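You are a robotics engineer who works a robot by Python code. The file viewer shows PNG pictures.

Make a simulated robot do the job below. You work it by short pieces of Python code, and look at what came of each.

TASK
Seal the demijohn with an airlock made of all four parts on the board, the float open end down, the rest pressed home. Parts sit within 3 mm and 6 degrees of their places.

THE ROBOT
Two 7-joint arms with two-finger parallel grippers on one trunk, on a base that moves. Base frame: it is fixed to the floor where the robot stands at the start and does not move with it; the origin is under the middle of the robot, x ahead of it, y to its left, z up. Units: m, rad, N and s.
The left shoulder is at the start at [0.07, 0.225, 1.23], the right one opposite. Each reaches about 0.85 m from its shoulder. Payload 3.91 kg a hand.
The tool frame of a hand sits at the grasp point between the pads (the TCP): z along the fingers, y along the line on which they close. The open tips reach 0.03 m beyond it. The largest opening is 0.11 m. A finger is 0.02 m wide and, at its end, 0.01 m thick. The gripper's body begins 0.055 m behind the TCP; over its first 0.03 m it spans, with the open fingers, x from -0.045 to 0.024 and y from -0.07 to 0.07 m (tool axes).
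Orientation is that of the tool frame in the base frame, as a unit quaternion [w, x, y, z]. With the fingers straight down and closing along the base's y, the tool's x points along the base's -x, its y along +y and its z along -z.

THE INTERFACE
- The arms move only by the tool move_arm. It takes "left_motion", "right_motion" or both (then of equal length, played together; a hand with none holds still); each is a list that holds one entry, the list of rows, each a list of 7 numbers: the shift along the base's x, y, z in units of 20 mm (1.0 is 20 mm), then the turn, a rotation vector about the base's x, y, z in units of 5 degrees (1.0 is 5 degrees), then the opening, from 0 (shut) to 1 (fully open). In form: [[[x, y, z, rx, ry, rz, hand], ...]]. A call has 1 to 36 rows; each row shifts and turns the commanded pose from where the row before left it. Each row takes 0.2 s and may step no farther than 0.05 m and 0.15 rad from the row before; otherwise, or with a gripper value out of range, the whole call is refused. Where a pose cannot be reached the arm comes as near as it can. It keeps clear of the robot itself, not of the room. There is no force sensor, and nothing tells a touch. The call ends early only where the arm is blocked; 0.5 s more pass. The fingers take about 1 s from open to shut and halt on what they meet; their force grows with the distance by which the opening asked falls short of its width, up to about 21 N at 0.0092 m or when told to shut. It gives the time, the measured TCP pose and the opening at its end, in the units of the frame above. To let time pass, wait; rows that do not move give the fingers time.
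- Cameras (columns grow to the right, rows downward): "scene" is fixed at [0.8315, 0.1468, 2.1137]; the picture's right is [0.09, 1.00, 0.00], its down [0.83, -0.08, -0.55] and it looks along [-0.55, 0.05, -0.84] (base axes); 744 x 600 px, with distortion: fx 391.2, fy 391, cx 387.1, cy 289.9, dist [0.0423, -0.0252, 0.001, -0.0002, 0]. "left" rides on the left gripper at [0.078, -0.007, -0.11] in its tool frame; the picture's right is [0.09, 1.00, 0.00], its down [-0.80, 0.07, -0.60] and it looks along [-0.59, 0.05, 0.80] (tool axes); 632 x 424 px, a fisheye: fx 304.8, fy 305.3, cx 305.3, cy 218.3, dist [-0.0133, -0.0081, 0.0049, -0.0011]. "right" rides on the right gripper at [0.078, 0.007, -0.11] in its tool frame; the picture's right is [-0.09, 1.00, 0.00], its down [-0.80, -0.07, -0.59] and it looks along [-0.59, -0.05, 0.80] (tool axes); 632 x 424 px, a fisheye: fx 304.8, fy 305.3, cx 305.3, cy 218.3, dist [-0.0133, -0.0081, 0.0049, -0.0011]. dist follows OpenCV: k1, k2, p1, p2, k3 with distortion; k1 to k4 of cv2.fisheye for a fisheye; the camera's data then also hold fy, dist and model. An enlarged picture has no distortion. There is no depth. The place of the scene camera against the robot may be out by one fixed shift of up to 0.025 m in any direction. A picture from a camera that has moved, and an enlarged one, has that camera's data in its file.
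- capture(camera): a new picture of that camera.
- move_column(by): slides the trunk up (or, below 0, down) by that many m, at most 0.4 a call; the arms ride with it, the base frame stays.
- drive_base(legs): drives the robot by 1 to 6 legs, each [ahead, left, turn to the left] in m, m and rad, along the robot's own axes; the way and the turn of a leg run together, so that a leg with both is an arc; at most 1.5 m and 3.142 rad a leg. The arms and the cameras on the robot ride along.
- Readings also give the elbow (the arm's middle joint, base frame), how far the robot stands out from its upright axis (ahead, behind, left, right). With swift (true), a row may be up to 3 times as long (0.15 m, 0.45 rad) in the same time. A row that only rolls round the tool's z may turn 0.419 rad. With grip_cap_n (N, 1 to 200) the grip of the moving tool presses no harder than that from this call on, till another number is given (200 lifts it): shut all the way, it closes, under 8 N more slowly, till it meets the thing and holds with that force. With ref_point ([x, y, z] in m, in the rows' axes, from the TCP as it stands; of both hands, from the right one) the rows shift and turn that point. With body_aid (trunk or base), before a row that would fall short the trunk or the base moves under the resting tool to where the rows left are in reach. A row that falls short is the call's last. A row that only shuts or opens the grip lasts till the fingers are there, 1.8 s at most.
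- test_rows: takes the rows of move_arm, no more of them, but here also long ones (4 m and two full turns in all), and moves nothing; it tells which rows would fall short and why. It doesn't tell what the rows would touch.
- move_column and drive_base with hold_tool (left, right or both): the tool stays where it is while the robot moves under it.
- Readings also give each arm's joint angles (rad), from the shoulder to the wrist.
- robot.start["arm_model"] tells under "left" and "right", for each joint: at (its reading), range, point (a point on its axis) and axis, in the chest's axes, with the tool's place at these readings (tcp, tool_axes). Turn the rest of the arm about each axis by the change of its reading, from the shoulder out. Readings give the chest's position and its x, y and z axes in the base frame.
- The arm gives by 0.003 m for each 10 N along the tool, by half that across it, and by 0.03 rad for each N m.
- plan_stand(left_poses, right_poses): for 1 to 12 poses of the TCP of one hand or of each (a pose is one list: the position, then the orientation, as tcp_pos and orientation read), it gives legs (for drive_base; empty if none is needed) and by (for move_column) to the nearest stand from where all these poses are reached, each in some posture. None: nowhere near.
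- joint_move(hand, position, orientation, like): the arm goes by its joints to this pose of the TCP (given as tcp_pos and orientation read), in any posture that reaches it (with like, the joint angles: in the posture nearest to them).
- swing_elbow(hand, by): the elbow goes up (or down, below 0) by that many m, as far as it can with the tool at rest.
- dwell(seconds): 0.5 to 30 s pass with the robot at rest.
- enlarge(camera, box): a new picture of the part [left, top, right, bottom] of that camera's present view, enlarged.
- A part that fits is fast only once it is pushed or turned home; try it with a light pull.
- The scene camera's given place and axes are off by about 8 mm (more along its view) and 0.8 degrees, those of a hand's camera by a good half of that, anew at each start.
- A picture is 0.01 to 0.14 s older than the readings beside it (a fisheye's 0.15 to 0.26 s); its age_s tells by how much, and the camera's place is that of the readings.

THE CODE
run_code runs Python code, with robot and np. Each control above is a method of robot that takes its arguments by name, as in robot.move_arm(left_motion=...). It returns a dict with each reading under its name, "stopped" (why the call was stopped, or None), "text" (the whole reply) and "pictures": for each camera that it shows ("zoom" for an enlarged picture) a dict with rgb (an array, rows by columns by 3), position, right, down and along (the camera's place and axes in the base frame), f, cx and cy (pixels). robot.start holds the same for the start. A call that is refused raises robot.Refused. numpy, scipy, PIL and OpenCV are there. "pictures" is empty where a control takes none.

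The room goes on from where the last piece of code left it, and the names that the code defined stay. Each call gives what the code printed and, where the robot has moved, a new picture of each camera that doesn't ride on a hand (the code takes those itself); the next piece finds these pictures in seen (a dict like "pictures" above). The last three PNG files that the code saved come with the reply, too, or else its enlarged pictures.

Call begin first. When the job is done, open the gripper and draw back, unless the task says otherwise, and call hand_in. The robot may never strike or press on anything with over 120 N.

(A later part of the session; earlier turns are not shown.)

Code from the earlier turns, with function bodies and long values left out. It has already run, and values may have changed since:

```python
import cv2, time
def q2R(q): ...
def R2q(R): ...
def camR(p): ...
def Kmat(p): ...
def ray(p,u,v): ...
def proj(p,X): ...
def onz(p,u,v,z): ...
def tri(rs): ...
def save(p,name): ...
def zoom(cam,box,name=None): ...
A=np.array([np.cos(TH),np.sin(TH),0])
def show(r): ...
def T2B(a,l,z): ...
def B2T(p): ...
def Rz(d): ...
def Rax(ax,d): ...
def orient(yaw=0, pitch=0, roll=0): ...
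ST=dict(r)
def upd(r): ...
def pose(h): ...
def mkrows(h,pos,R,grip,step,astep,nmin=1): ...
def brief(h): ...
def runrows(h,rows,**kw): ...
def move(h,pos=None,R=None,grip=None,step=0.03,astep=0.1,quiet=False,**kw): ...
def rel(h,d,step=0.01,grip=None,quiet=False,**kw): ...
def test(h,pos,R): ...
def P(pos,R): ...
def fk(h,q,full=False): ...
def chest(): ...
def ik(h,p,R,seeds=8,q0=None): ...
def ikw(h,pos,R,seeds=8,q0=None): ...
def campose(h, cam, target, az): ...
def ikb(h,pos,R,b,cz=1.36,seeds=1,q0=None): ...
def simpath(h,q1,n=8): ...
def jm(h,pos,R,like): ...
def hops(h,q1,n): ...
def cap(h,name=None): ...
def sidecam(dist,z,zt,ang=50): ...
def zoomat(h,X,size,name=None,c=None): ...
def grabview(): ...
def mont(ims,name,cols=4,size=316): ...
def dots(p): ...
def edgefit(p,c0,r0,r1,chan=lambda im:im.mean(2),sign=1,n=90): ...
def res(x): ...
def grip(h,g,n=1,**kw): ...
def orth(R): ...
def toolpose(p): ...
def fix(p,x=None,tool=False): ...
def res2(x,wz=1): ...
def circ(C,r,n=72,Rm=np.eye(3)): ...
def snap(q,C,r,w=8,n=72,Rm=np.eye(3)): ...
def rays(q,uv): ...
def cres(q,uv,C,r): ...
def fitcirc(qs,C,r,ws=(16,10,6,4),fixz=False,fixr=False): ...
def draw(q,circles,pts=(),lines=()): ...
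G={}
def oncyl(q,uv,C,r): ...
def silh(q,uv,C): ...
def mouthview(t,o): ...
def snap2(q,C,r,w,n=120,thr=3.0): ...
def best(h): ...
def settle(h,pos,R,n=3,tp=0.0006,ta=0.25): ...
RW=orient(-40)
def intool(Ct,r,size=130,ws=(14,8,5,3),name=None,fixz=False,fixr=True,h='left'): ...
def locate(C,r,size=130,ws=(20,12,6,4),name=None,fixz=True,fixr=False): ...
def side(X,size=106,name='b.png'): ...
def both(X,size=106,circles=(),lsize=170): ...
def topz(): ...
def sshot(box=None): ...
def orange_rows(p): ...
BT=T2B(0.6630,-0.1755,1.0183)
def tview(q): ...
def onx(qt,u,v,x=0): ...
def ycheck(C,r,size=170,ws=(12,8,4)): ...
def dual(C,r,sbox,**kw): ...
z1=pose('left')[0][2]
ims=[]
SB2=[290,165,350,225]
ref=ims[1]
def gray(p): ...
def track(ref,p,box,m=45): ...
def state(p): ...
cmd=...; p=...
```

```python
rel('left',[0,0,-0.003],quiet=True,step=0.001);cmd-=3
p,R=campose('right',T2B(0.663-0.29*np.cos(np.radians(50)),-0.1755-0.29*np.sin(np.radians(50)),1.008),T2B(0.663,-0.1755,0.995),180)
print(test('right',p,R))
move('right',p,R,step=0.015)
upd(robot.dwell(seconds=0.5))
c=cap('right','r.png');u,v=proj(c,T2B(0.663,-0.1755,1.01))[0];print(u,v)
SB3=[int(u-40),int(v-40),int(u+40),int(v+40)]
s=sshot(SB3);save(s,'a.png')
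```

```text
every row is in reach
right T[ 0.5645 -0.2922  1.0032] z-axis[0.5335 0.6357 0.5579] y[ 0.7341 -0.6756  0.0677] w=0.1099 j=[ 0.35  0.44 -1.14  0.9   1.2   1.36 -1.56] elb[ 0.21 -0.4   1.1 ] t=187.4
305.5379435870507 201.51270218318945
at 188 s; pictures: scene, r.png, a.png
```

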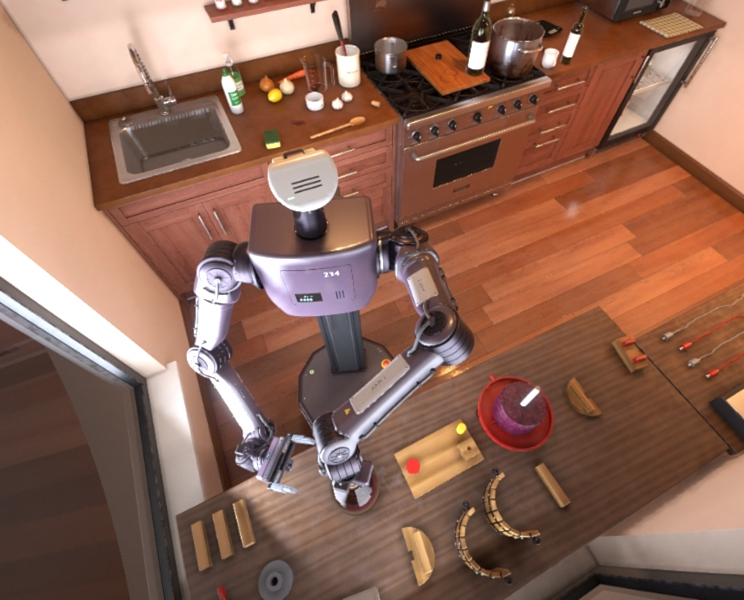

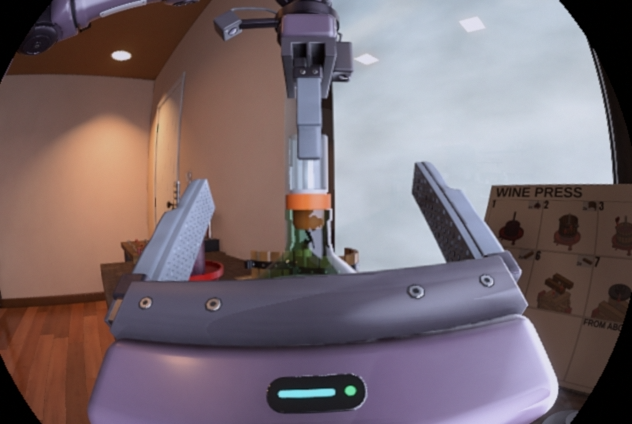

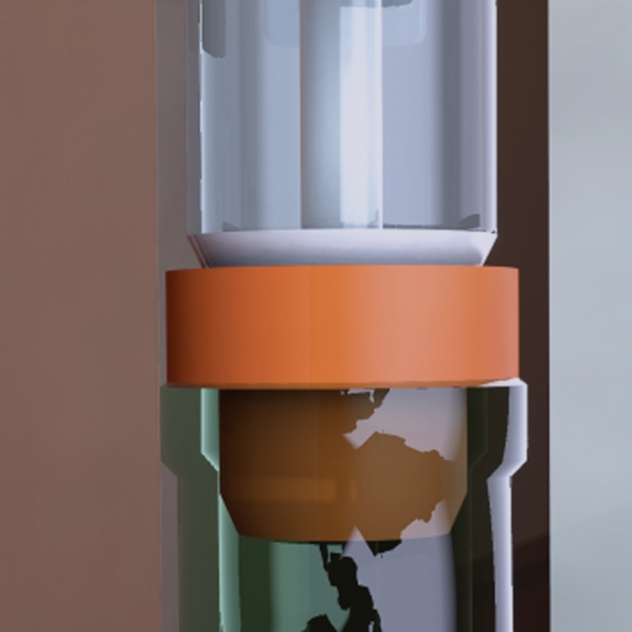

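```python
ref=s;PX=8.2
def state(p):
    n=track(ref,p,(495,440,535,490),40);b=track(ref,p,(495,250,535,300),40);c=track(ref,p,(465,210,505,252),40)
    return 'bung-neck up %.2f side %.2f | cup-bung %.2f | neck px %.1f %.1f'%(-(b[1]-n[1])/PX,(b[0]-n[0])/PX,-(c[1]-b[1])/PX,n[0],n[1])
def stepz(d):
    global cmd,p
    rel('left',[0,0,d/1000],quiet=True,step=0.002);cmd+=d;upd(robot.dwell(seconds=0.5));p=sshot(SB3);print(round(cmd,1),state(p),round((pose('left')[0][2]-z1)*1000,1),np.round(ST['chest position'],4))
for d in (-3,-3,-3,-3): stepz(d)
save(p,'a.png')
```

```text
-21.7 bung-neck up -0.05 side 0.00 | cup-bung -0.01 | neck px 3.0 2.3 -15.9 [0.1603 0.0344 1.3543]
-24.7 bung-neck up 0.05 side 0.12 | cup-bung 0.01 | neck px 4.0 4.2 -15.9 [0.1596 0.0349 1.3533]
-27.7 bung-neck up 0.03 side 0.12 | cup-bung -0.02 | neck px 7.0 5.8 -16.0 [0.1582 0.0352 1.3538]
-30.7 bung-neck up 0.01 side 0.12 | cup-bung 0.04 | neck px 10.0 8.0 -16.0 [0.1555 0.0351 1.3545]
at 192 s; pictures: scene, a.png
```

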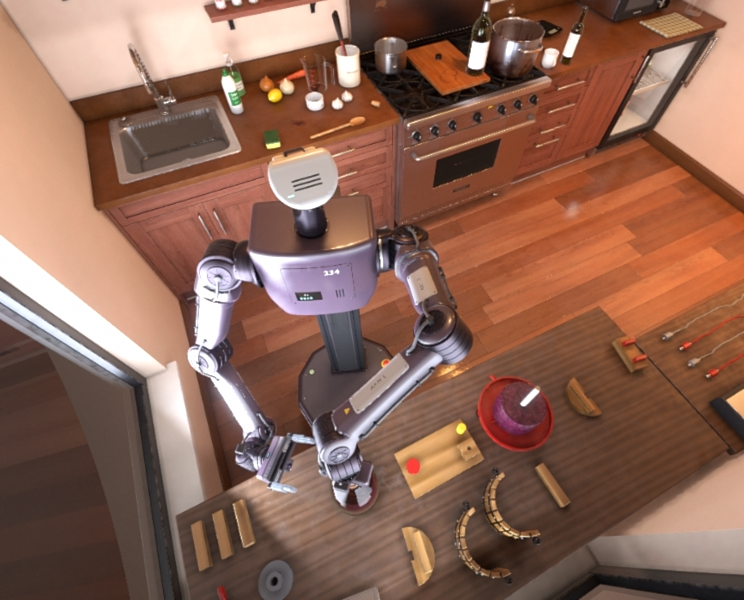

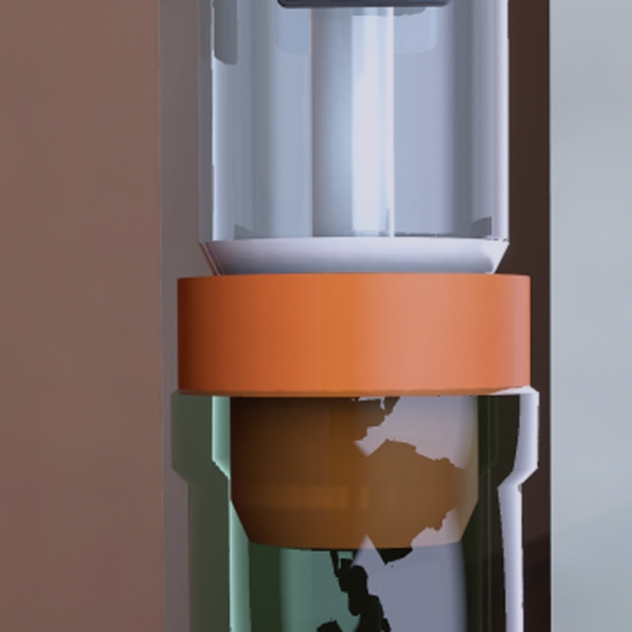

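```python
for d in (6,4,2,1,0.7,0.7,0.7,0.7): stepz(d)
save(p,'a.png')
```

```text
-24.7 bung-neck up -0.05 side 0.12 | cup-bung 0.04 | neck px 4.0 6.3 -16.0 [0.1596 0.0354 1.3542]
-20.7 bung-neck up -0.02 side 0.12 | cup-bung 0.06 | neck px 0.0 3.5 -16.0 [0.1616 0.0336 1.3534]
-18.7 bung-neck up 0.05 side 0.12 | cup-bung -0.00 | neck px -4.0 0.9 -16.0 [0.1616 0.0348 1.3533]
-17.7 bung-neck up -0.06 side 0.12 | cup-bung -0.02 | neck px -3.0 -0.8 -16.0 [0.1616 0.0348 1.3533]
-17.0 bung-neck up 0.08 side -0.24 | cup-bung 0.05 | neck px -4.0 -0.0 -15.9 [0.1618 0.0348 1.3533]
-16.3 bung-neck up 1.36 side 0.12 | cup-bung 0.01 | neck px -3.0 -0.1 -14.8 [0.1616 0.0349 1.3533]
-15.6 bung-neck up 1.20 side 0.12 | cup-bung 0.01 | neck px -3.0 -0.5 -14.9 [0.1616 0.0348 1.3533]
-14.9 bung-neck up 2.58 side 0.12 | cup-bung -0.04 | neck px -3.0 -0.9 -13.0 [0.1616 0.0349 1.3533]
at 200 s; pictures: scene, a.png
```

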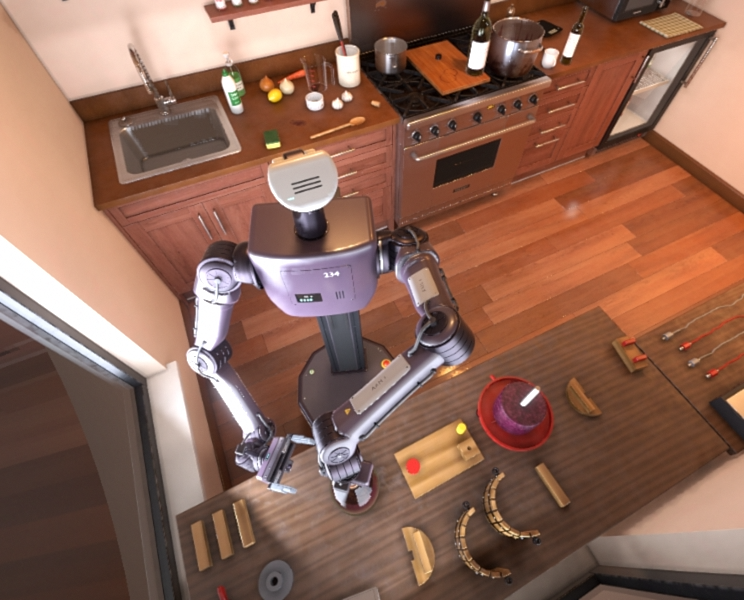

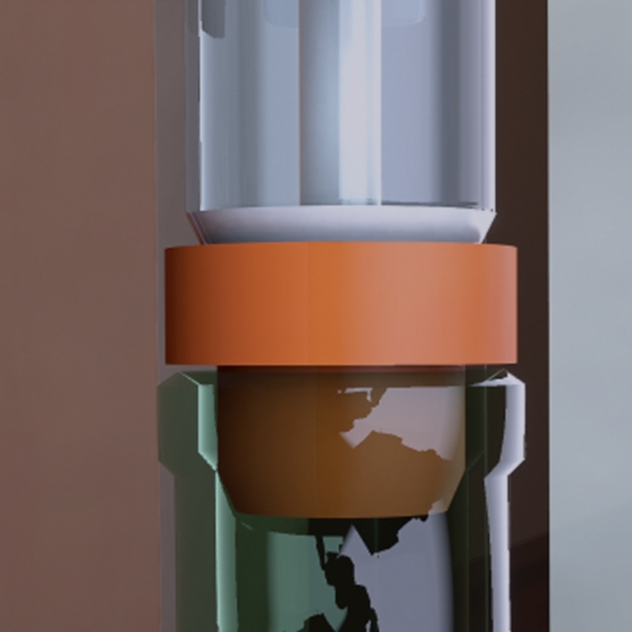

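```python
for d in (-2.5,-8,7.5): stepz(d)
def state2(p):
    return state(p)
def pulltest(capn,d=4):
    global cmd,p
    grip('left',0.40,grip_cap_n=200);upd(robot.dwell(seconds=0.5));p=sshot(SB3);print('open',state(p))
    grip('left',0.0,grip_cap_n=capn);upd(robot.dwell(seconds=1.0));p=sshot(SB3);print('cap',capn,'w',ST['left_gripper_width'],state(p))
    stepz(d)
pulltest(1.5)
save(p,'a.png')
```

```text
-17.4 bung-neck up 0.02 side 0.12 | cup-bung 0.03 | neck px -2.0 -1.0 -16.4 [0.1615 0.0348 1.3533]
-25.4 bung-neck up -0.02 side 0.24 | cup-bung 0.01 | neck px 5.0 2.4 -16.6 [0.1593 0.0344 1.3547]
-17.9 bung-neck up -0.01 side 0.12 | cup-bung -0.02 | neck px -4.0 0.7 -16.6 [0.1624 0.0335 1.354 ]
open bung-neck up -0.00 side 0.12 | cup-bung -0.01 | neck px -3.0 -0.1
cap 1.5 w 0.0374 bung-neck up 0.40 side 0.24 | cup-bung 0.00 | neck px -3.0 -0.6
-13.9 bung-neck up 4.40 side 0.24 | cup-bung -0.02 | neck px -3.0 -0.8 -12.9 [0.1624 0.0335 1.354 ]
at 210 s; pictures: scene, a.png
```

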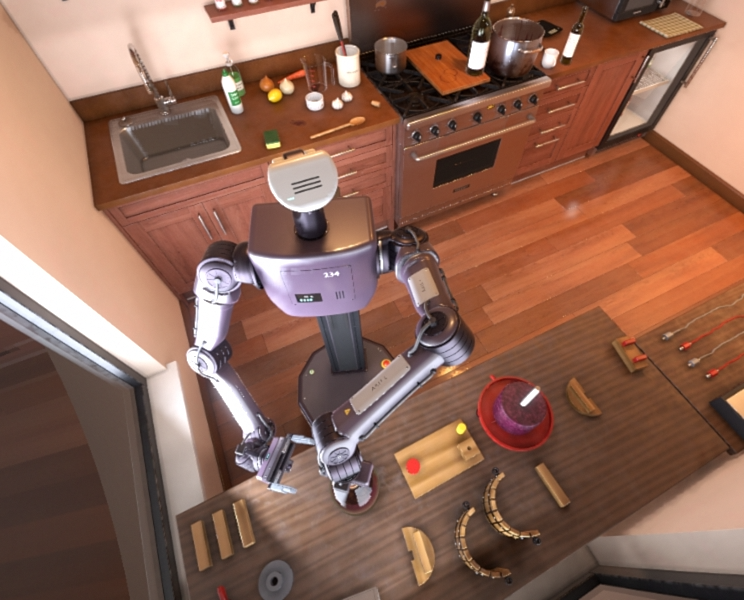

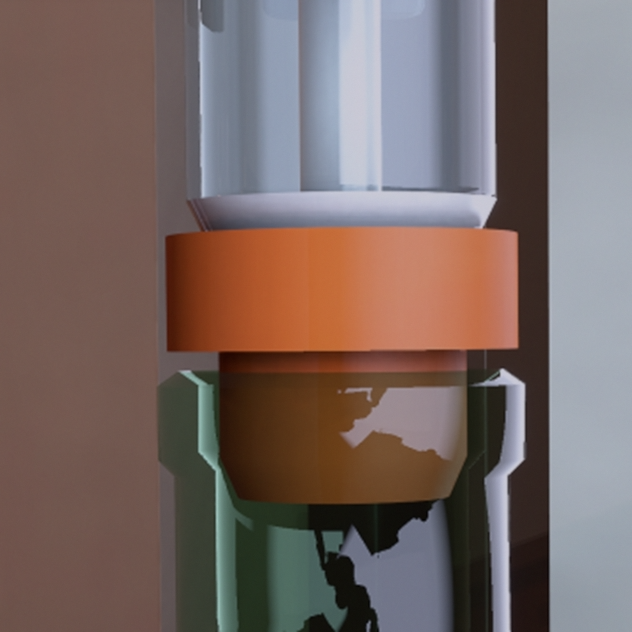

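```python
grip('left',0.0,grip_cap_n=200);upd(robot.dwell(seconds=0.5));print(ST['left_gripper_width'])
rel('left',[0,0,0.016],step=0.003);cmd+=16
upd(robot.dwell(seconds=0.5));a1=sshot(SB3)
rel('left',[0,0,-0.014],step=0.002);cmd-=14
for d in (-2,-1.2,-1.2,-1.2,-1.2,-3,-4): stepz(d)
a2=p
stepz(7.5)
pulltest(1.5,3)
mont([a1,a2,p],'a.png',3,520)
```

```text
0.0368
left T[ 0.6629 -0.1751  1.098 ] z-axis[ 0.001   0.0017 -1.    ] y[0.6438 0.7652 0.002 ] w=0.0368 j=[ 1.94  0.15 -2.08  1.43 -1.17  0.42  2.49] elb[0.58 0.09 1.45] t=213.0
left T[ 0.6635 -0.1769  1.084 ] z-axis[ 0.0003  0.0045 -1.    ] y[0.6438 0.7652 0.0036] w=0.0368 j=[ 1.92  0.14 -2.11  1.42 -1.14  0.4   2.5 ] elb[0.58 0.09 1.45] t=215.3
-13.9 bung-neck up 4.14 side -0.12 | cup-bung -0.04 | neck px -3.0 -1.5 -12.1 [0.1624 0.0352 1.3559]
-15.1 bung-neck up 3.43 side 0.24 | cup-bung -0.02 | neck px -3.0 -0.7 -13.4 [0.1623 0.0352 1.3559]
-16.3 bung-neck up 2.53 side 0.61 | cup-bung -0.02 | neck px -2.0 -1.1 -14.6 [0.1622 0.0353 1.3559]
-17.5 bung-neck up 0.88 side 0.37 | cup-bung -0.03 | neck px -2.0 -0.8 -15.6 [0.1623 0.0352 1.3559]
-18.7 bung-neck up 0.15 side 0.12 | cup-bung -0.02 | neck px -3.0 -0.7 -16.8 [0.1624 0.0352 1.3559]
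-21.7 bung-neck up 0.02 side 0.12 | cup-bung -0.00 | neck px 0.0 0.3 -16.9 [0.1606 0.0342 1.3552]
-25.7 bung-neck up -0.07 side 0.12 | cup-bung 0.02 | neck px 5.0 2.3 -17.0 [0.1606 0.0345 1.3567]
-18.2 bung-neck up 0.09 side 0.37 | cup-bung -0.01 | neck px -3.0 1.0 -16.9 [0.1625 0.0342 1.3572]
open bung-neck up -0.06 side 0.24 | cup-bung 0.02 | neck px -2.0 -0.5
cap 1.5 w 0.037 bung-neck up 0.00 side 0.49 | cup-bung 0.02 | neck px -2.0 -1.2
-15.2 bung-neck up 2.59 side 0.12 | cup-bung -0.03 | neck px -3.0 -1.0 -12.8 [0.1626 0.0342 1.3573]
at 230 s; pictures: scene, a.png
```

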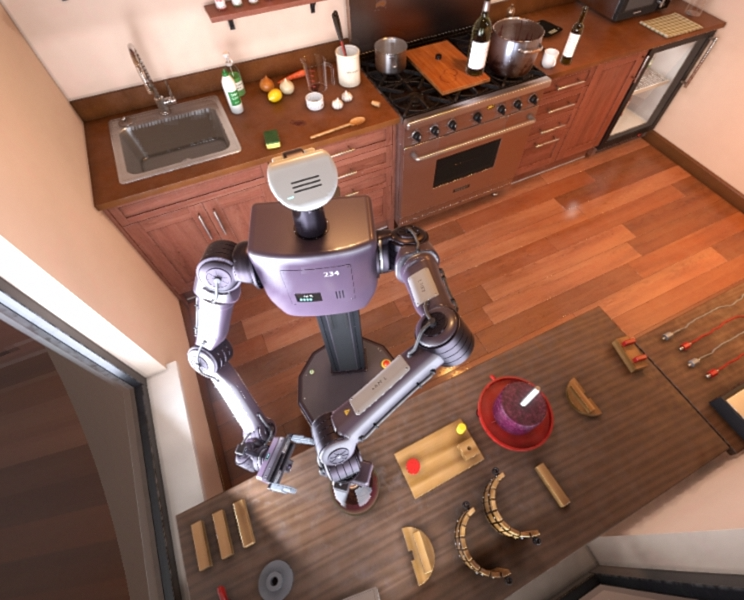

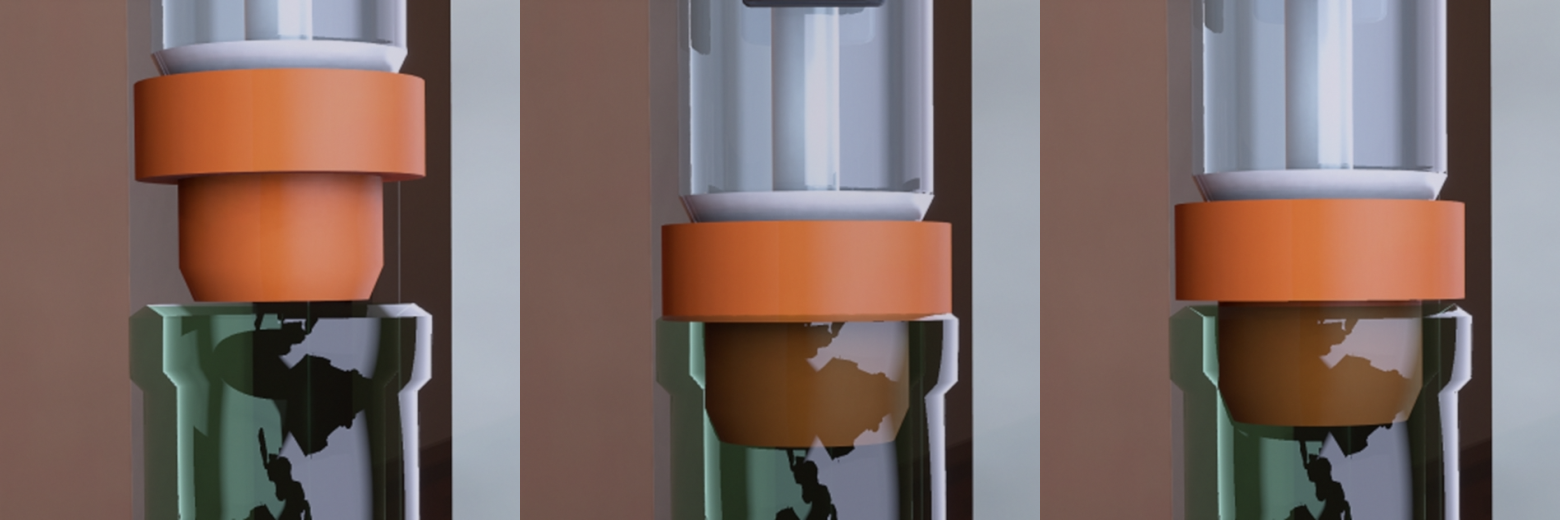

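```python
grip('left',0.42,grip_cap_n=200);upd(robot.dwell(seconds=1.0));p=sshot(SB3);print('open',state(p),ST['left_gripper_width'])
save(p,'a.png')
```

```text
open bung-neck up -0.06 side 0.24 | cup-bung -0.02 | neck px -2.0 -1.1 0.0459
at 231 s; pictures: scene, a.png
```

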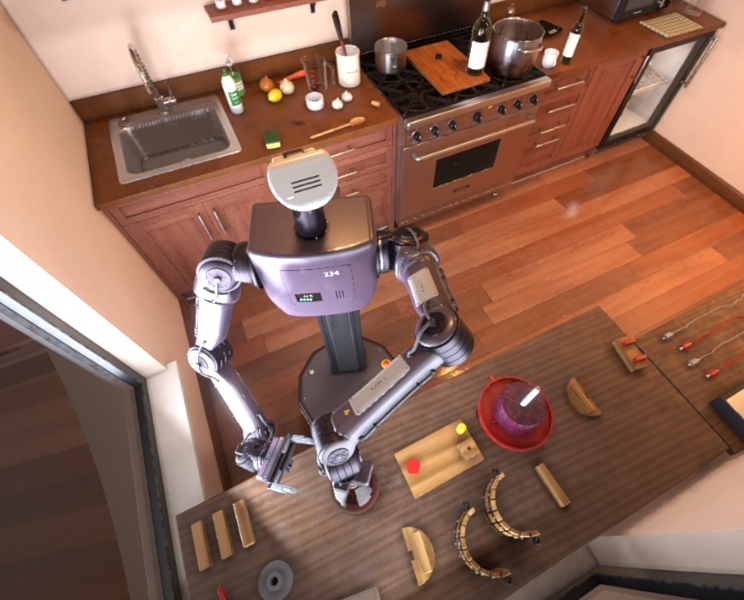

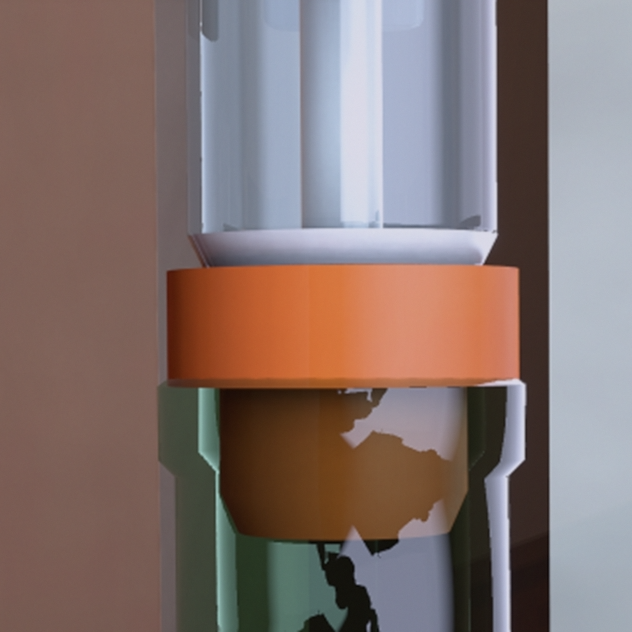

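```python
grip('left',0.56)
pp=pose('left')[0];cz=z1+cmd/1000
rel('left',[0,0,1.0375-pp[2]],step=0.006);cmd=0
upd(robot.dwell(seconds=0.5));a1=sshot(SB3)
grip('left',0.0);upd(robot.dwell(seconds=0.5));print(brief('left'))
z1=pose('left')[0][2]
for d in (-3,-3,-3): stepz(d)
a2=p
stepz(9)
def pulltest(capn,d=3,op=0.48):
    global cmd,p
    grip('left',op,grip_cap_n=200);upd(robot.dwell(seconds=0.5));p=sshot(SB3);print('open',state(p))
    grip('left',0.0,grip_cap_n=capn);upd(robot.dwell(seconds=1.0));p=sshot(SB3);print('cap',capn,'w',ST['left_gripper_width'],state(p))
    stepz(d)
pulltest(1.5,3)
mont([a1,a2,p],'a.png',3,520)
```

```text
left T[ 0.6631 -0.1765  1.037 ] z-axis[ 0.0023  0.0079 -1.    ] y[0.6453 0.7639 0.0075] w=0.0620 j=[ 1.82  0.11 -2.14  1.37 -1.09  0.34  2.5 ] elb[0.58 0.08 1.42] t=234.1
left T[ 0.6642 -0.176   1.038 ] z-axis[ 0.0027  0.0007 -1.    ] y[0.6453 0.7639 0.0023] w=0.0401 j=[ 1.82  0.12 -2.14  1.39 -1.08  0.33  2.5 ] elb[0.58 0.08 1.42] t=236.5
-3 bung-neck up 0.14 side 0.12 | cup-bung -0.02 | neck px 0.0 -1.2 0.0 [0.1614 0.0347 1.3567]
-6 bung-neck up 0.19 side 0.24 | cup-bung -0.04 | neck px 3.0 1.7 0.0 [0.1602 0.0338 1.3553]
-9 bung-neck up 0.17 side 0.24 | cup-bung -0.04 | neck px 6.0 4.1 -0.1 [0.1588 0.0342 1.3564]
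0 bung-neck up 0.19 side 0.24 | cup-bung -0.04 | neck px -4.0 1.4 -0.1 [0.1616 0.035  1.3562]
open bung-neck up 0.20 side 0.24 | cup-bung -0.04 | neck px -3.0 0.1
cap 1.5 w 0.0411 bung-neck up 0.21 side 0.24 | cup-bung -0.04 | neck px -4.0 -1.2
3 bung-neck up 0.16 side 0.12 | cup-bung -0.03 | neck px -3.0 -0.4 1.3 [0.1634 0.0342 1.3566]
at 247 s; pictures: scene, a.png
```

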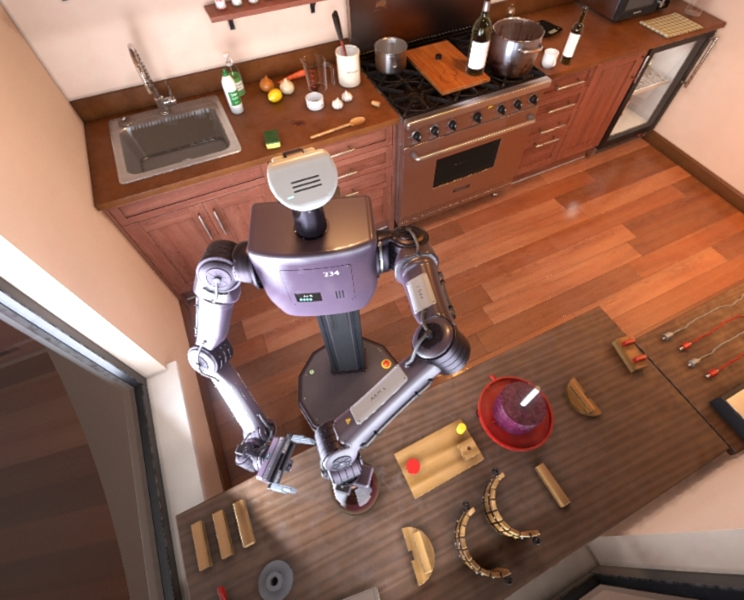

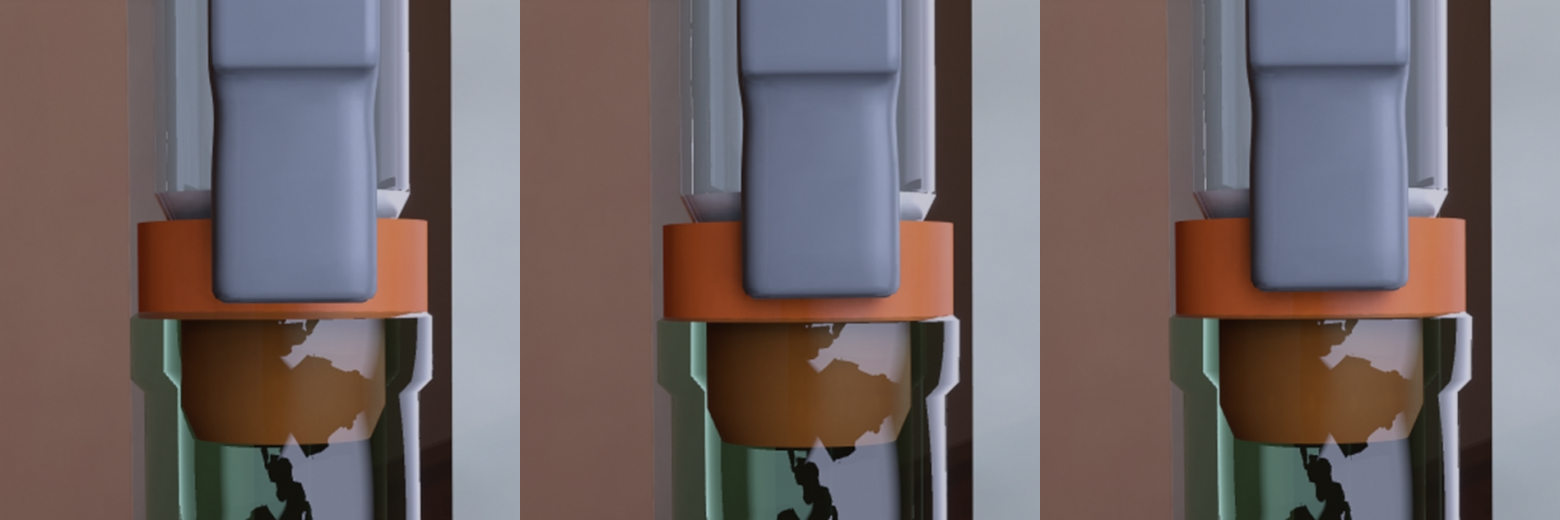

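```python
stepz(2.5);stepz(2.5)
grip('left',0.58,grip_cap_n=200);upd(robot.dwell(seconds=0.5))
rel('left',[0,0,0.08],step=0.012)
upd(robot.dwell(seconds=0.5));p=sshot(SB3);print(state(p))
CT=BT+[0,0,0.0553]
C1,q1_=locate(CT,0.0182,size=150,ws=(12,8,6))
move('left',CT+[0,0,0.065],orient(-100))
C2,q2_=locate(CT,0.0182,size=150,ws=(12,8,6))
move('left',CT+[0,0,0.065]-A*0.03,orient(-25))
C3,q3_=locate(CT,0.0182,size=150,ws=(12,8,6))
g=fitcirc([q1_,q2_,q3_],CT,0.0182,ws=(10,8,6));print(B2T(g[0]),g[1:])
mont([draw(q,[g[:2]],[g[0],g[0]-[0,0,0.0078]]) for q in(q1_,q2_,q3_)]+[sshot([250,110,370,230])['rgb']],'a.png',2,600)
```

```text
5.5 bung-neck up 0.18 side 0.12 | cup-bung -0.03 | neck px -5.0 -2.2 4.2 [0.1639 0.0342 1.3566]
8.0 bung-neck up 0.17 side 0.12 | cup-bung -0.01 | neck px -4.0 -2.4 7.3 [0.1638 0.0342 1.3566]
left T[ 0.6624 -0.1755  1.1265] z-axis[ 0.0075  0.0049 -1.    ] y[0.6438 0.7651 0.0086] w=0.0639 j=[ 2.    0.15 -2.08  1.44 -1.19  0.46  2.49] elb[0.57 0.09 1.47] t=253.0
bung-neck up 0.19 side 0.12 | cup-bung -0.02 | neck px -4.0 -1.3
found [ 0.663  -0.1759  1.0736] 18.26 0.218
left T[ 0.6636 -0.1755  1.1378] z-axis[-0.0055  0.0015 -1.    ] y[ 0.9846 -0.175  -0.0056] w=0.0639 j=[ 2.13  0.09 -2.25  1.48 -1.    0.61  1.55] elb[0.55 0.09 1.5 ] t=256.7
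found [ 0.6636 -0.176   1.0736] 18.17 0.207
left T[ 0.6317 -0.1761  1.1365] z-axis[-0.0037  0.0016 -1.    ] y[ 0.4224  0.9064 -0.0002] w=0.0639 j=[ 1.99  0.19 -1.98  1.54 -1.26  0.42  2.82] elb[0.57 0.11 1.47] t=260.3
found [ 0.6622 -0.1764  1.0736] 18.12 0.26
[ 0.6635 -0.1766  1.0716] (np.float64(0.018401385003733475), np.float64(0.2787877574146197))
at 261 s; pictures: scene, a.png
```

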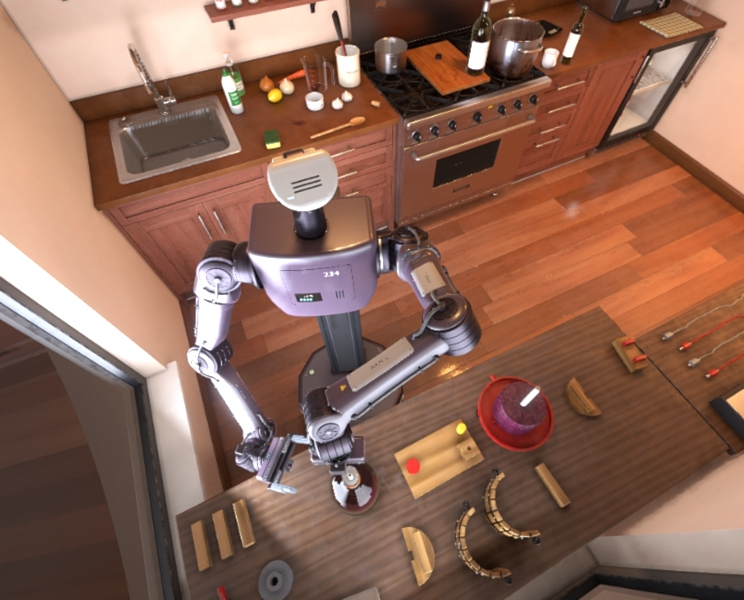

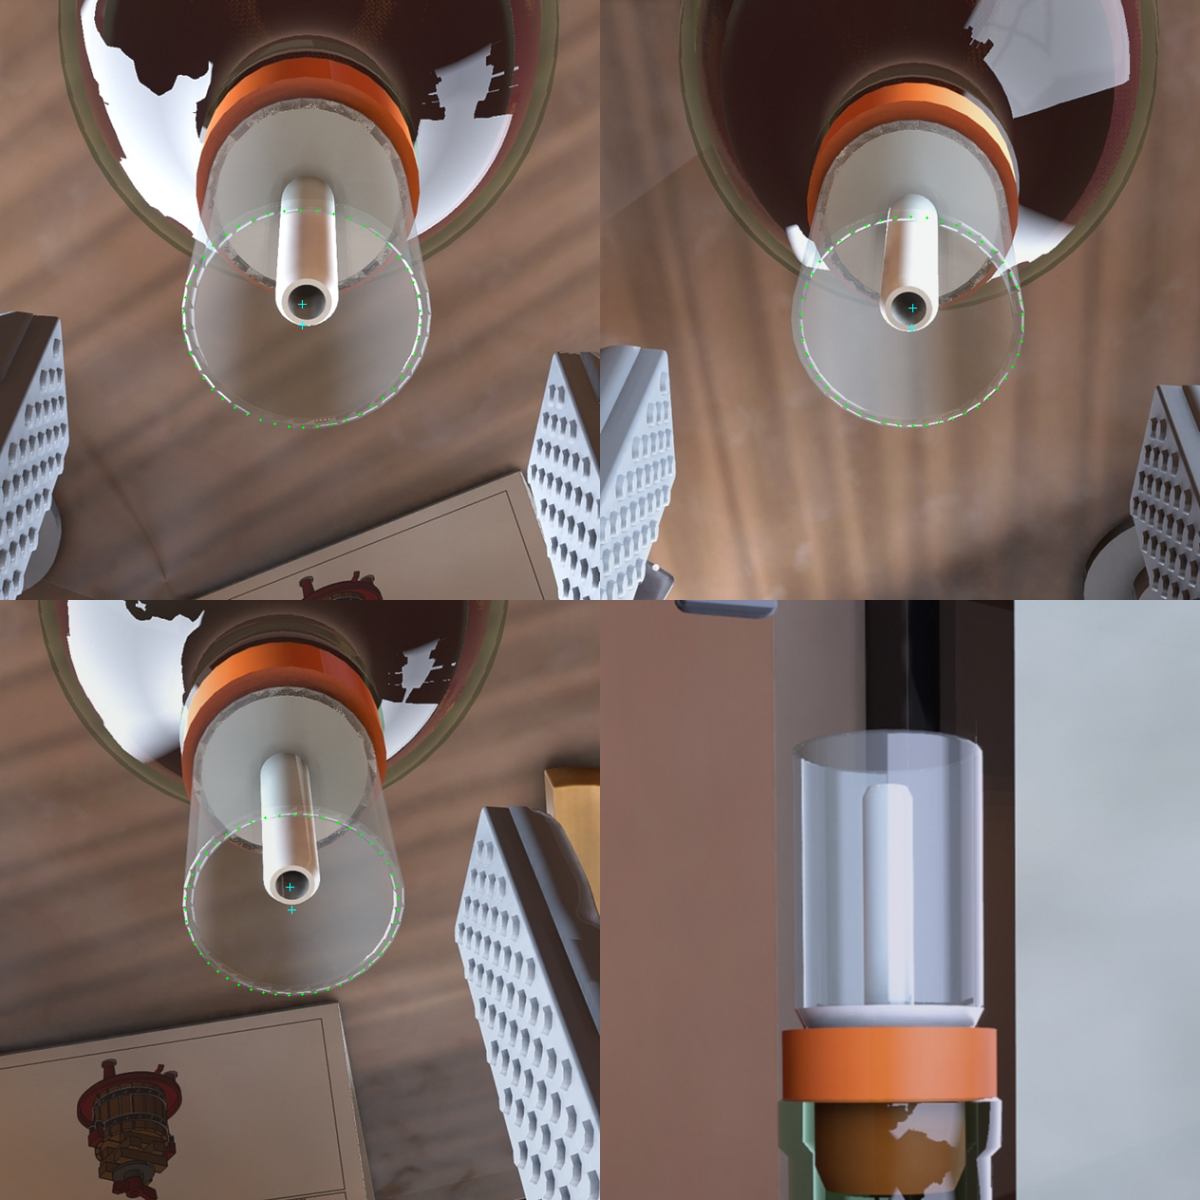

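```python
CT=T2B(0.6631,-0.1761,1.0728)
move('left',T2B(0.64,-0.08,1.17),RW,grip=0.48)
move('left',T2B(0.66,0.14,1.08),RW)
Pf=G['flo'][0].copy()
move('left',Pf+[0,0,0.15],RW)
upd(robot.dwell(seconds=0.5));c=cap('left');PC=T2B(0.689,0.365,0.945)
save(cv2.resize(draw(fix(c),[(PC,0.07),(PC-[0,0,0.09],0.115),(Pf,0.012),G['cap'][:2]]),None,fx=1.6,fy=1.6),'l.png')
Pf1,q=locate(Pf,0.0117,size=106,name='a.png',ws=(14,10,6))
```

```text
left T[ 0.6399 -0.0803  1.17  ] z-axis[ 0.0089 -0.0006 -1.    ] y[0.6393 0.769  0.0053] w=0.0529 j=[ 2.13  0.49 -2.02  1.82 -1.28  0.42  2.51] elb[0.57 0.2  1.5 ] t=262.1
left T[0.6586 0.1401 1.0819] z-axis[-0.0055 -0.0014 -1.    ] y[ 0.6423  0.7664 -0.0046] w=0.0529 j=[ 2.2   1.14 -2.36  2.02 -1.28  0.13  2.02] elb[0.51 0.37 1.43] t=264.9
left T[0.6589 0.1998 0.9759] z-axis[ 0.0027  0.0007 -1.    ] y[0.6423 0.7664 0.0023] w=0.0529 j=[ 1.73  1.31 -2.15  1.89 -1.15 -0.1   1.77] elb[0.49 0.4  1.36] t=266.6
found [0.6576 0.1976 0.8271] 11.77 0.278
at 268 s; pictures: scene, l.png, a.png
```

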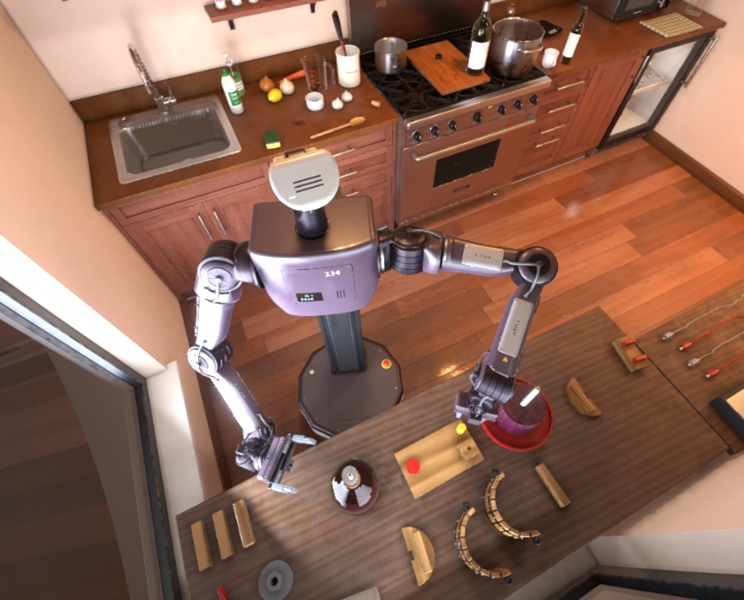

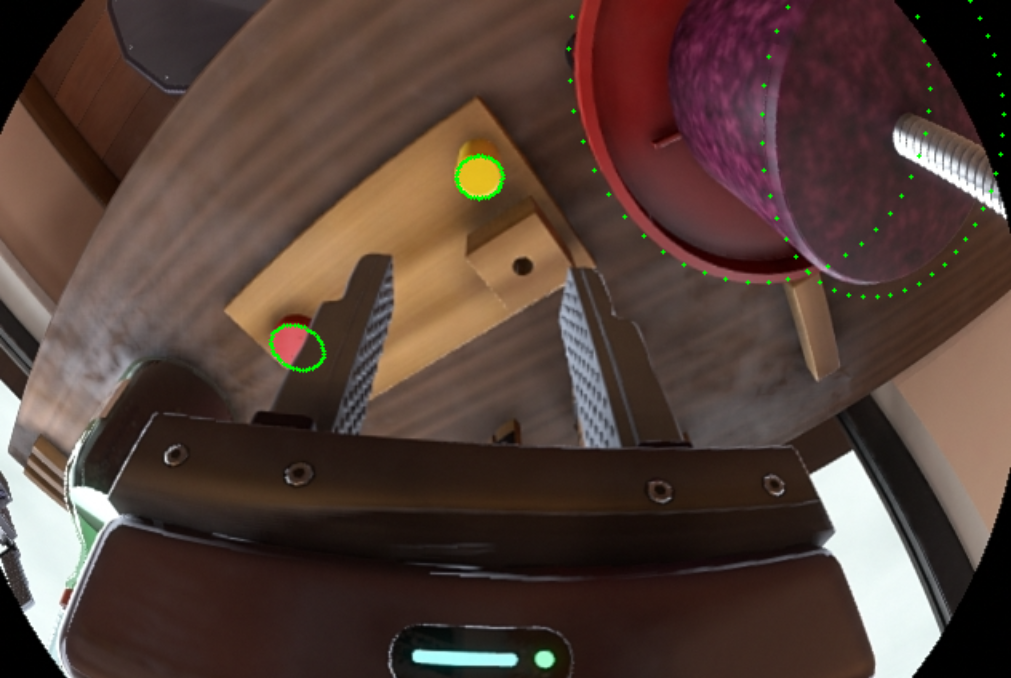

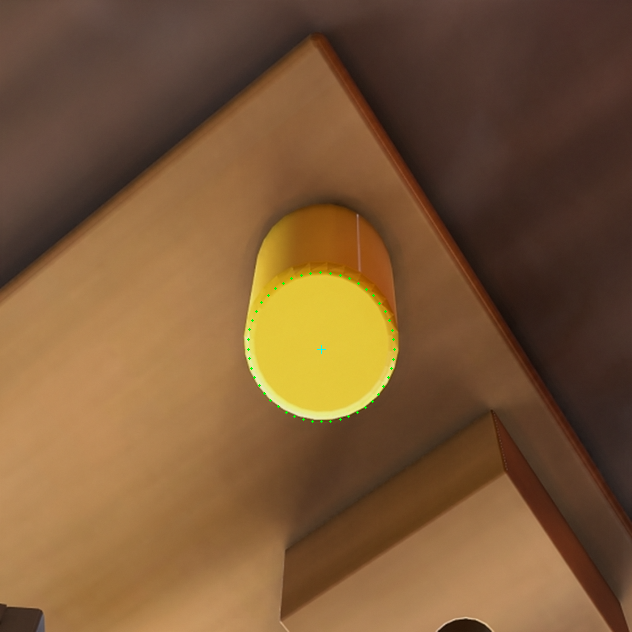

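```python
Pf=(Pf+Pf1)/2
move('left',Pf+[0,0,0.06],RW,step=0.015)
Pf1,q=locate(Pf,0.0117,size=106,ws=(14,10,6))
if np.linalg.norm(Pf1-Pf)<0.003:
    move('left',Pf+[0,0,0.036],RW,step=0.008)
    Ct,q=ycheck(Pf,0.0117,size=106)
    if np.linalg.norm(Ct[:2])<0.004:
        move('left',Pf+[0,0,0.0222],RW,step=0.005)
        upd(robot.dwell(seconds=0.5))
        Ct,q=ycheck(Pf,0.0117,size=130)
save(draw(q,[(Ct,0.0117)],[Ct]),'a.png')
```

```text
left T[0.6584 0.1958 0.889 ] z-axis[ 0.0027  0.0007 -1.    ] y[0.6423 0.7664 0.0023] w=0.0529 j=[ 1.46  1.18 -2.14  1.72 -0.91 -0.14  1.73] elb[0.52 0.37 1.33] t=269.3
found [0.658  0.1968 0.8271] 12.04 0.185
left T[0.6548 0.1975 0.8629] z-axis[ 0.  0. -1.] y[0.6438 0.7652 0.    ] w=0.0529 j=[ 1.4   1.14 -2.15  1.66 -0.84 -0.13  1.72] elb[0.52 0.37 1.32] t=271.0
in tool mm [-1.76  0.03 35.16] 11.7 0.251
left T[0.659  0.1993 0.8499] z-axis[ 0.  0. -1.] y[0.6423 0.7664 0.    ] w=0.0529 j=[ 1.36  1.11 -2.15  1.61 -0.81 -0.12  1.71] elb[0.52 0.36 1.31] t=271.8
in tool mm [-0.86 -2.08 22.72] 11.7 0.219
at 272 s; pictures: scene, a.png
```

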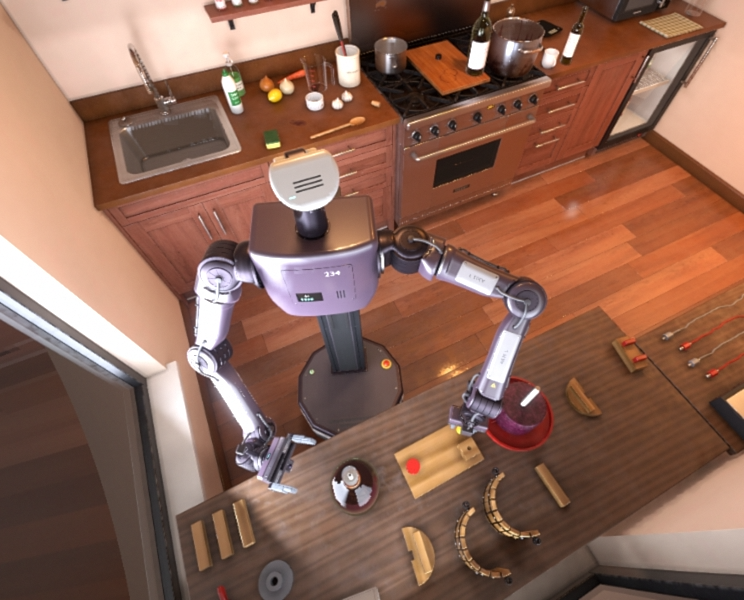

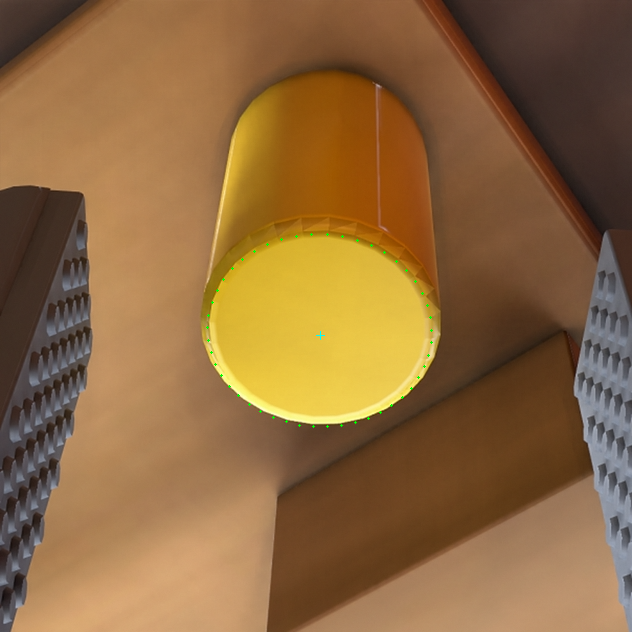

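```python
rel('left',RW@np.array([-0.0005,-0.002,0.001]),step=0.003);upd(robot.dwell(seconds=0.5))
Ct,q=ycheck(Pf,0.0117,size=130)
if abs(Ct[1])<0.0012:
    grip('left',0.30);grip('left',0.0,grip_cap_n=7);upd(robot.dwell(seconds=0.8));print(brief('left'))
    rel('left',[0,0,0.02],step=0.005);rel('left',[0,0,0.08],step=0.02);upd(robot.dwell(seconds=0.5))
    HF,q=intool([0,0,0.022],0.0117,size=150,name='a.png',fixz=True,fixr=False,ws=(20,12,6))
```

```text
left T[0.6574 0.1971 0.8478] z-axis[ 0.  0. -1.] y[0.6423 0.7664 0.    ] w=0.0529 j=[ 1.36  1.11 -2.14  1.61 -0.8  -0.13  1.71] elb[0.53 0.36 1.31] t=272.8
in tool mm [-0.02  0.12 21.  ] 11.7 0.251
left T[0.659  0.1972 0.8474] z-axis[-0.0055 -0.0014 -1.    ] y[ 0.6423  0.7664 -0.0046] w=0.0249 j=[ 1.35  1.1  -2.14  1.61 -0.81 -0.12  1.71] elb[0.53 0.36 1.31] t=276.1
left T[0.658  0.1985 0.8687] z-axis[-0.0055 -0.0014 -1.    ] y[ 0.6423  0.7664 -0.0046] w=0.0249 j=[ 1.4   1.14 -2.12  1.66 -0.86 -0.13  1.71] elb[0.52 0.37 1.32] t=277.3
left T[0.6589 0.1971 0.948 ] z-axis[-0.0055 -0.0014 -1.    ] y[ 0.6423  0.7664 -0.0046] w=0.0249 j=[ 1.58  1.28 -2.07  1.83 -1.09 -0.12  1.75] elb[0.5  0.39 1.34] t=278.7
in tool mm [ 0.34  0.26 22.  ] 11.91 0.194
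at 279 s; pictures: scene, a.png
```

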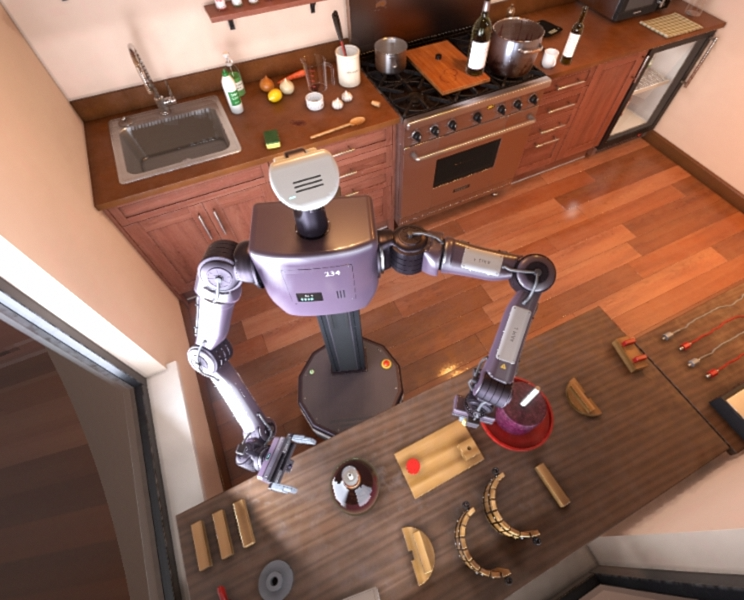

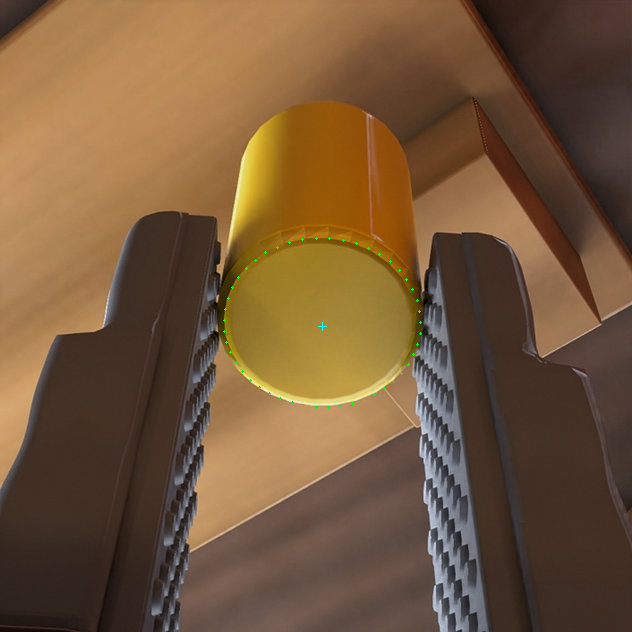

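```python
move('left',T2B(0.67,0.14,1.09),RW)
move('left',T2B(0.68,0.02,1.19),RW)
move('left',CT+[0,0,0.11],RW)
move('left',CT+[0,0,0.075],RW,step=0.012)
SB4=[255,60,365,170]
Ct,q,s=dual(CT,0.0182,SB4,ws=(12,8,6))
```

```text
left T[0.6686 0.1387 1.0904] z-axis[ 0.0037  0.0024 -1.    ] y[0.6408 0.7677 0.0043] w=0.0249 j=[ 1.97  1.19 -2.06  1.97 -1.4   0.08  1.98] elb[0.51 0.38 1.4 ] t=280.9
left T[0.6806 0.0203 1.1897] z-axis[ 0.  0. -1.] y[0.6453 0.7639 0.    ] w=0.0249 j=[ 2.26  0.74 -2.16  1.85 -1.34  0.44  2.24] elb[0.54 0.28 1.5 ] t=283.1
left T[ 0.6643 -0.1741  1.1822] z-axis[ 0.  0. -1.] y[0.6453 0.7639 0.    ] w=0.0249 j=[ 2.08  0.16 -2.02  1.42 -1.29  0.55  2.44] elb[0.56 0.1  1.49] t=285.1
left T[ 0.6627 -0.1765  1.1474] z-axis[-0.0007  0.0027 -1.    ] y[0.6408 0.7677 0.0016] w=0.0249 j=[ 2.03  0.16 -2.05  1.43 -1.23  0.5   2.48] elb[0.57 0.1  1.48] t=286.8
in tool mm [-0.65  0.01 74.68] 18.2 0.253
at 287 s; pictures: scene, a.png
```

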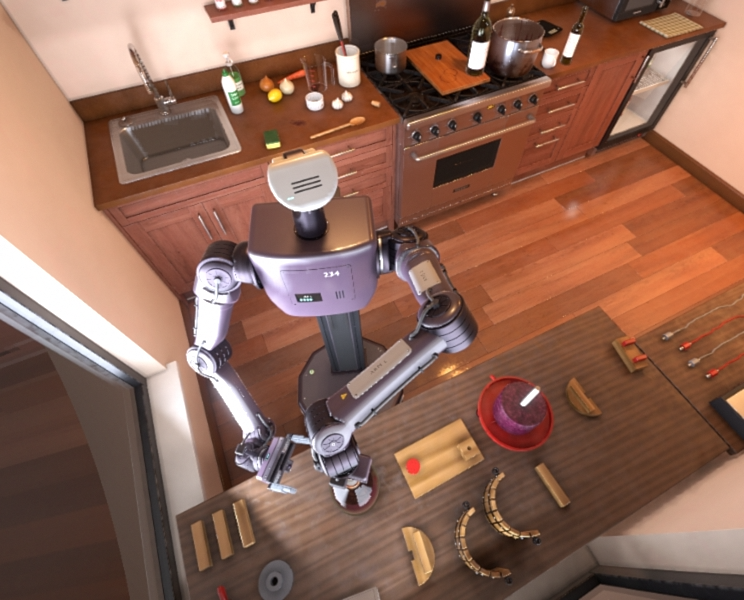

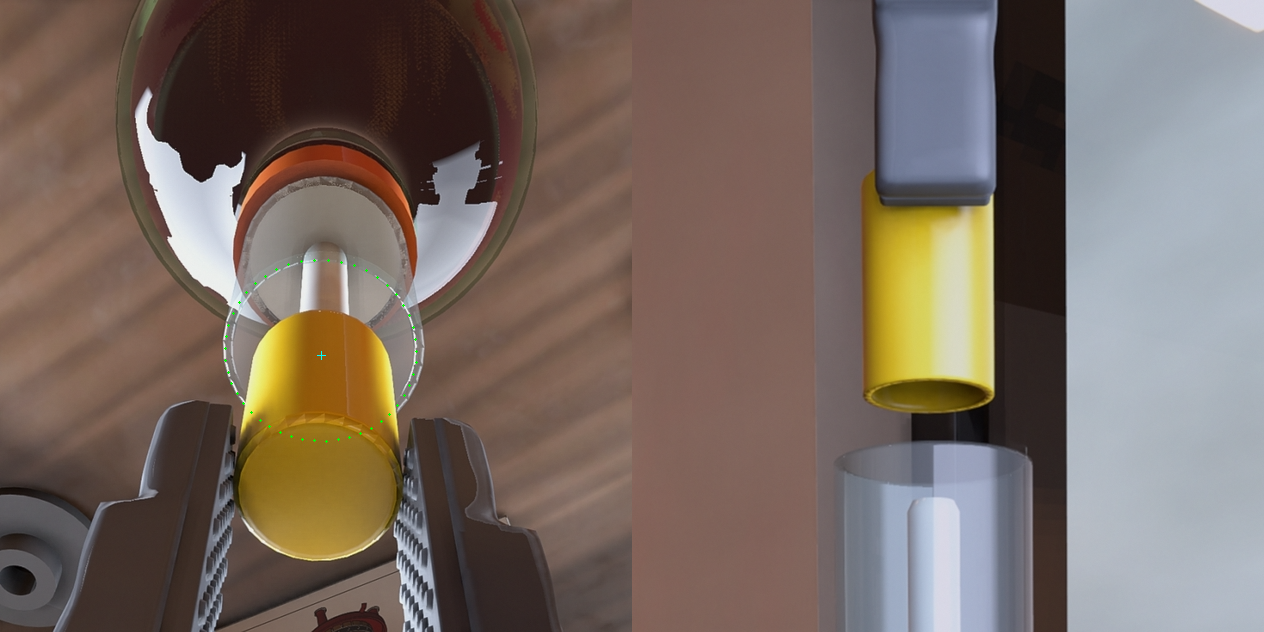

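```python
rel('left',RW@np.array([-0.001,0.0003,0.03]),step=0.005)
rel('left',[0,0,-0.011],step=0.003)
SB5=[265,100,355,190]
Ct,q,s=dual(CT,0.0182,SB5,ws=(12,8,6))
```

```text
left T[ 0.6629 -0.1764  1.1172] z-axis[-0.0007  0.0027 -1.    ] y[0.6408 0.7677 0.0016] w=0.0249 j=[ 1.97  0.15 -2.06  1.42 -1.2   0.44  2.49] elb[0.57 0.09 1.46] t=289.0
left T[ 0.6626 -0.1757  1.1062] z-axis[-0.0007  0.0027 -1.    ] y[0.6408 0.7677 0.0016] w=0.0249 j=[ 1.95  0.15 -2.07  1.43 -1.19  0.43  2.49] elb[0.58 0.1  1.46] t=290.1
in tool mm [-0.6   0.62 33.38] 18.2 0.252
at 291 s; pictures: scene, a.png
```

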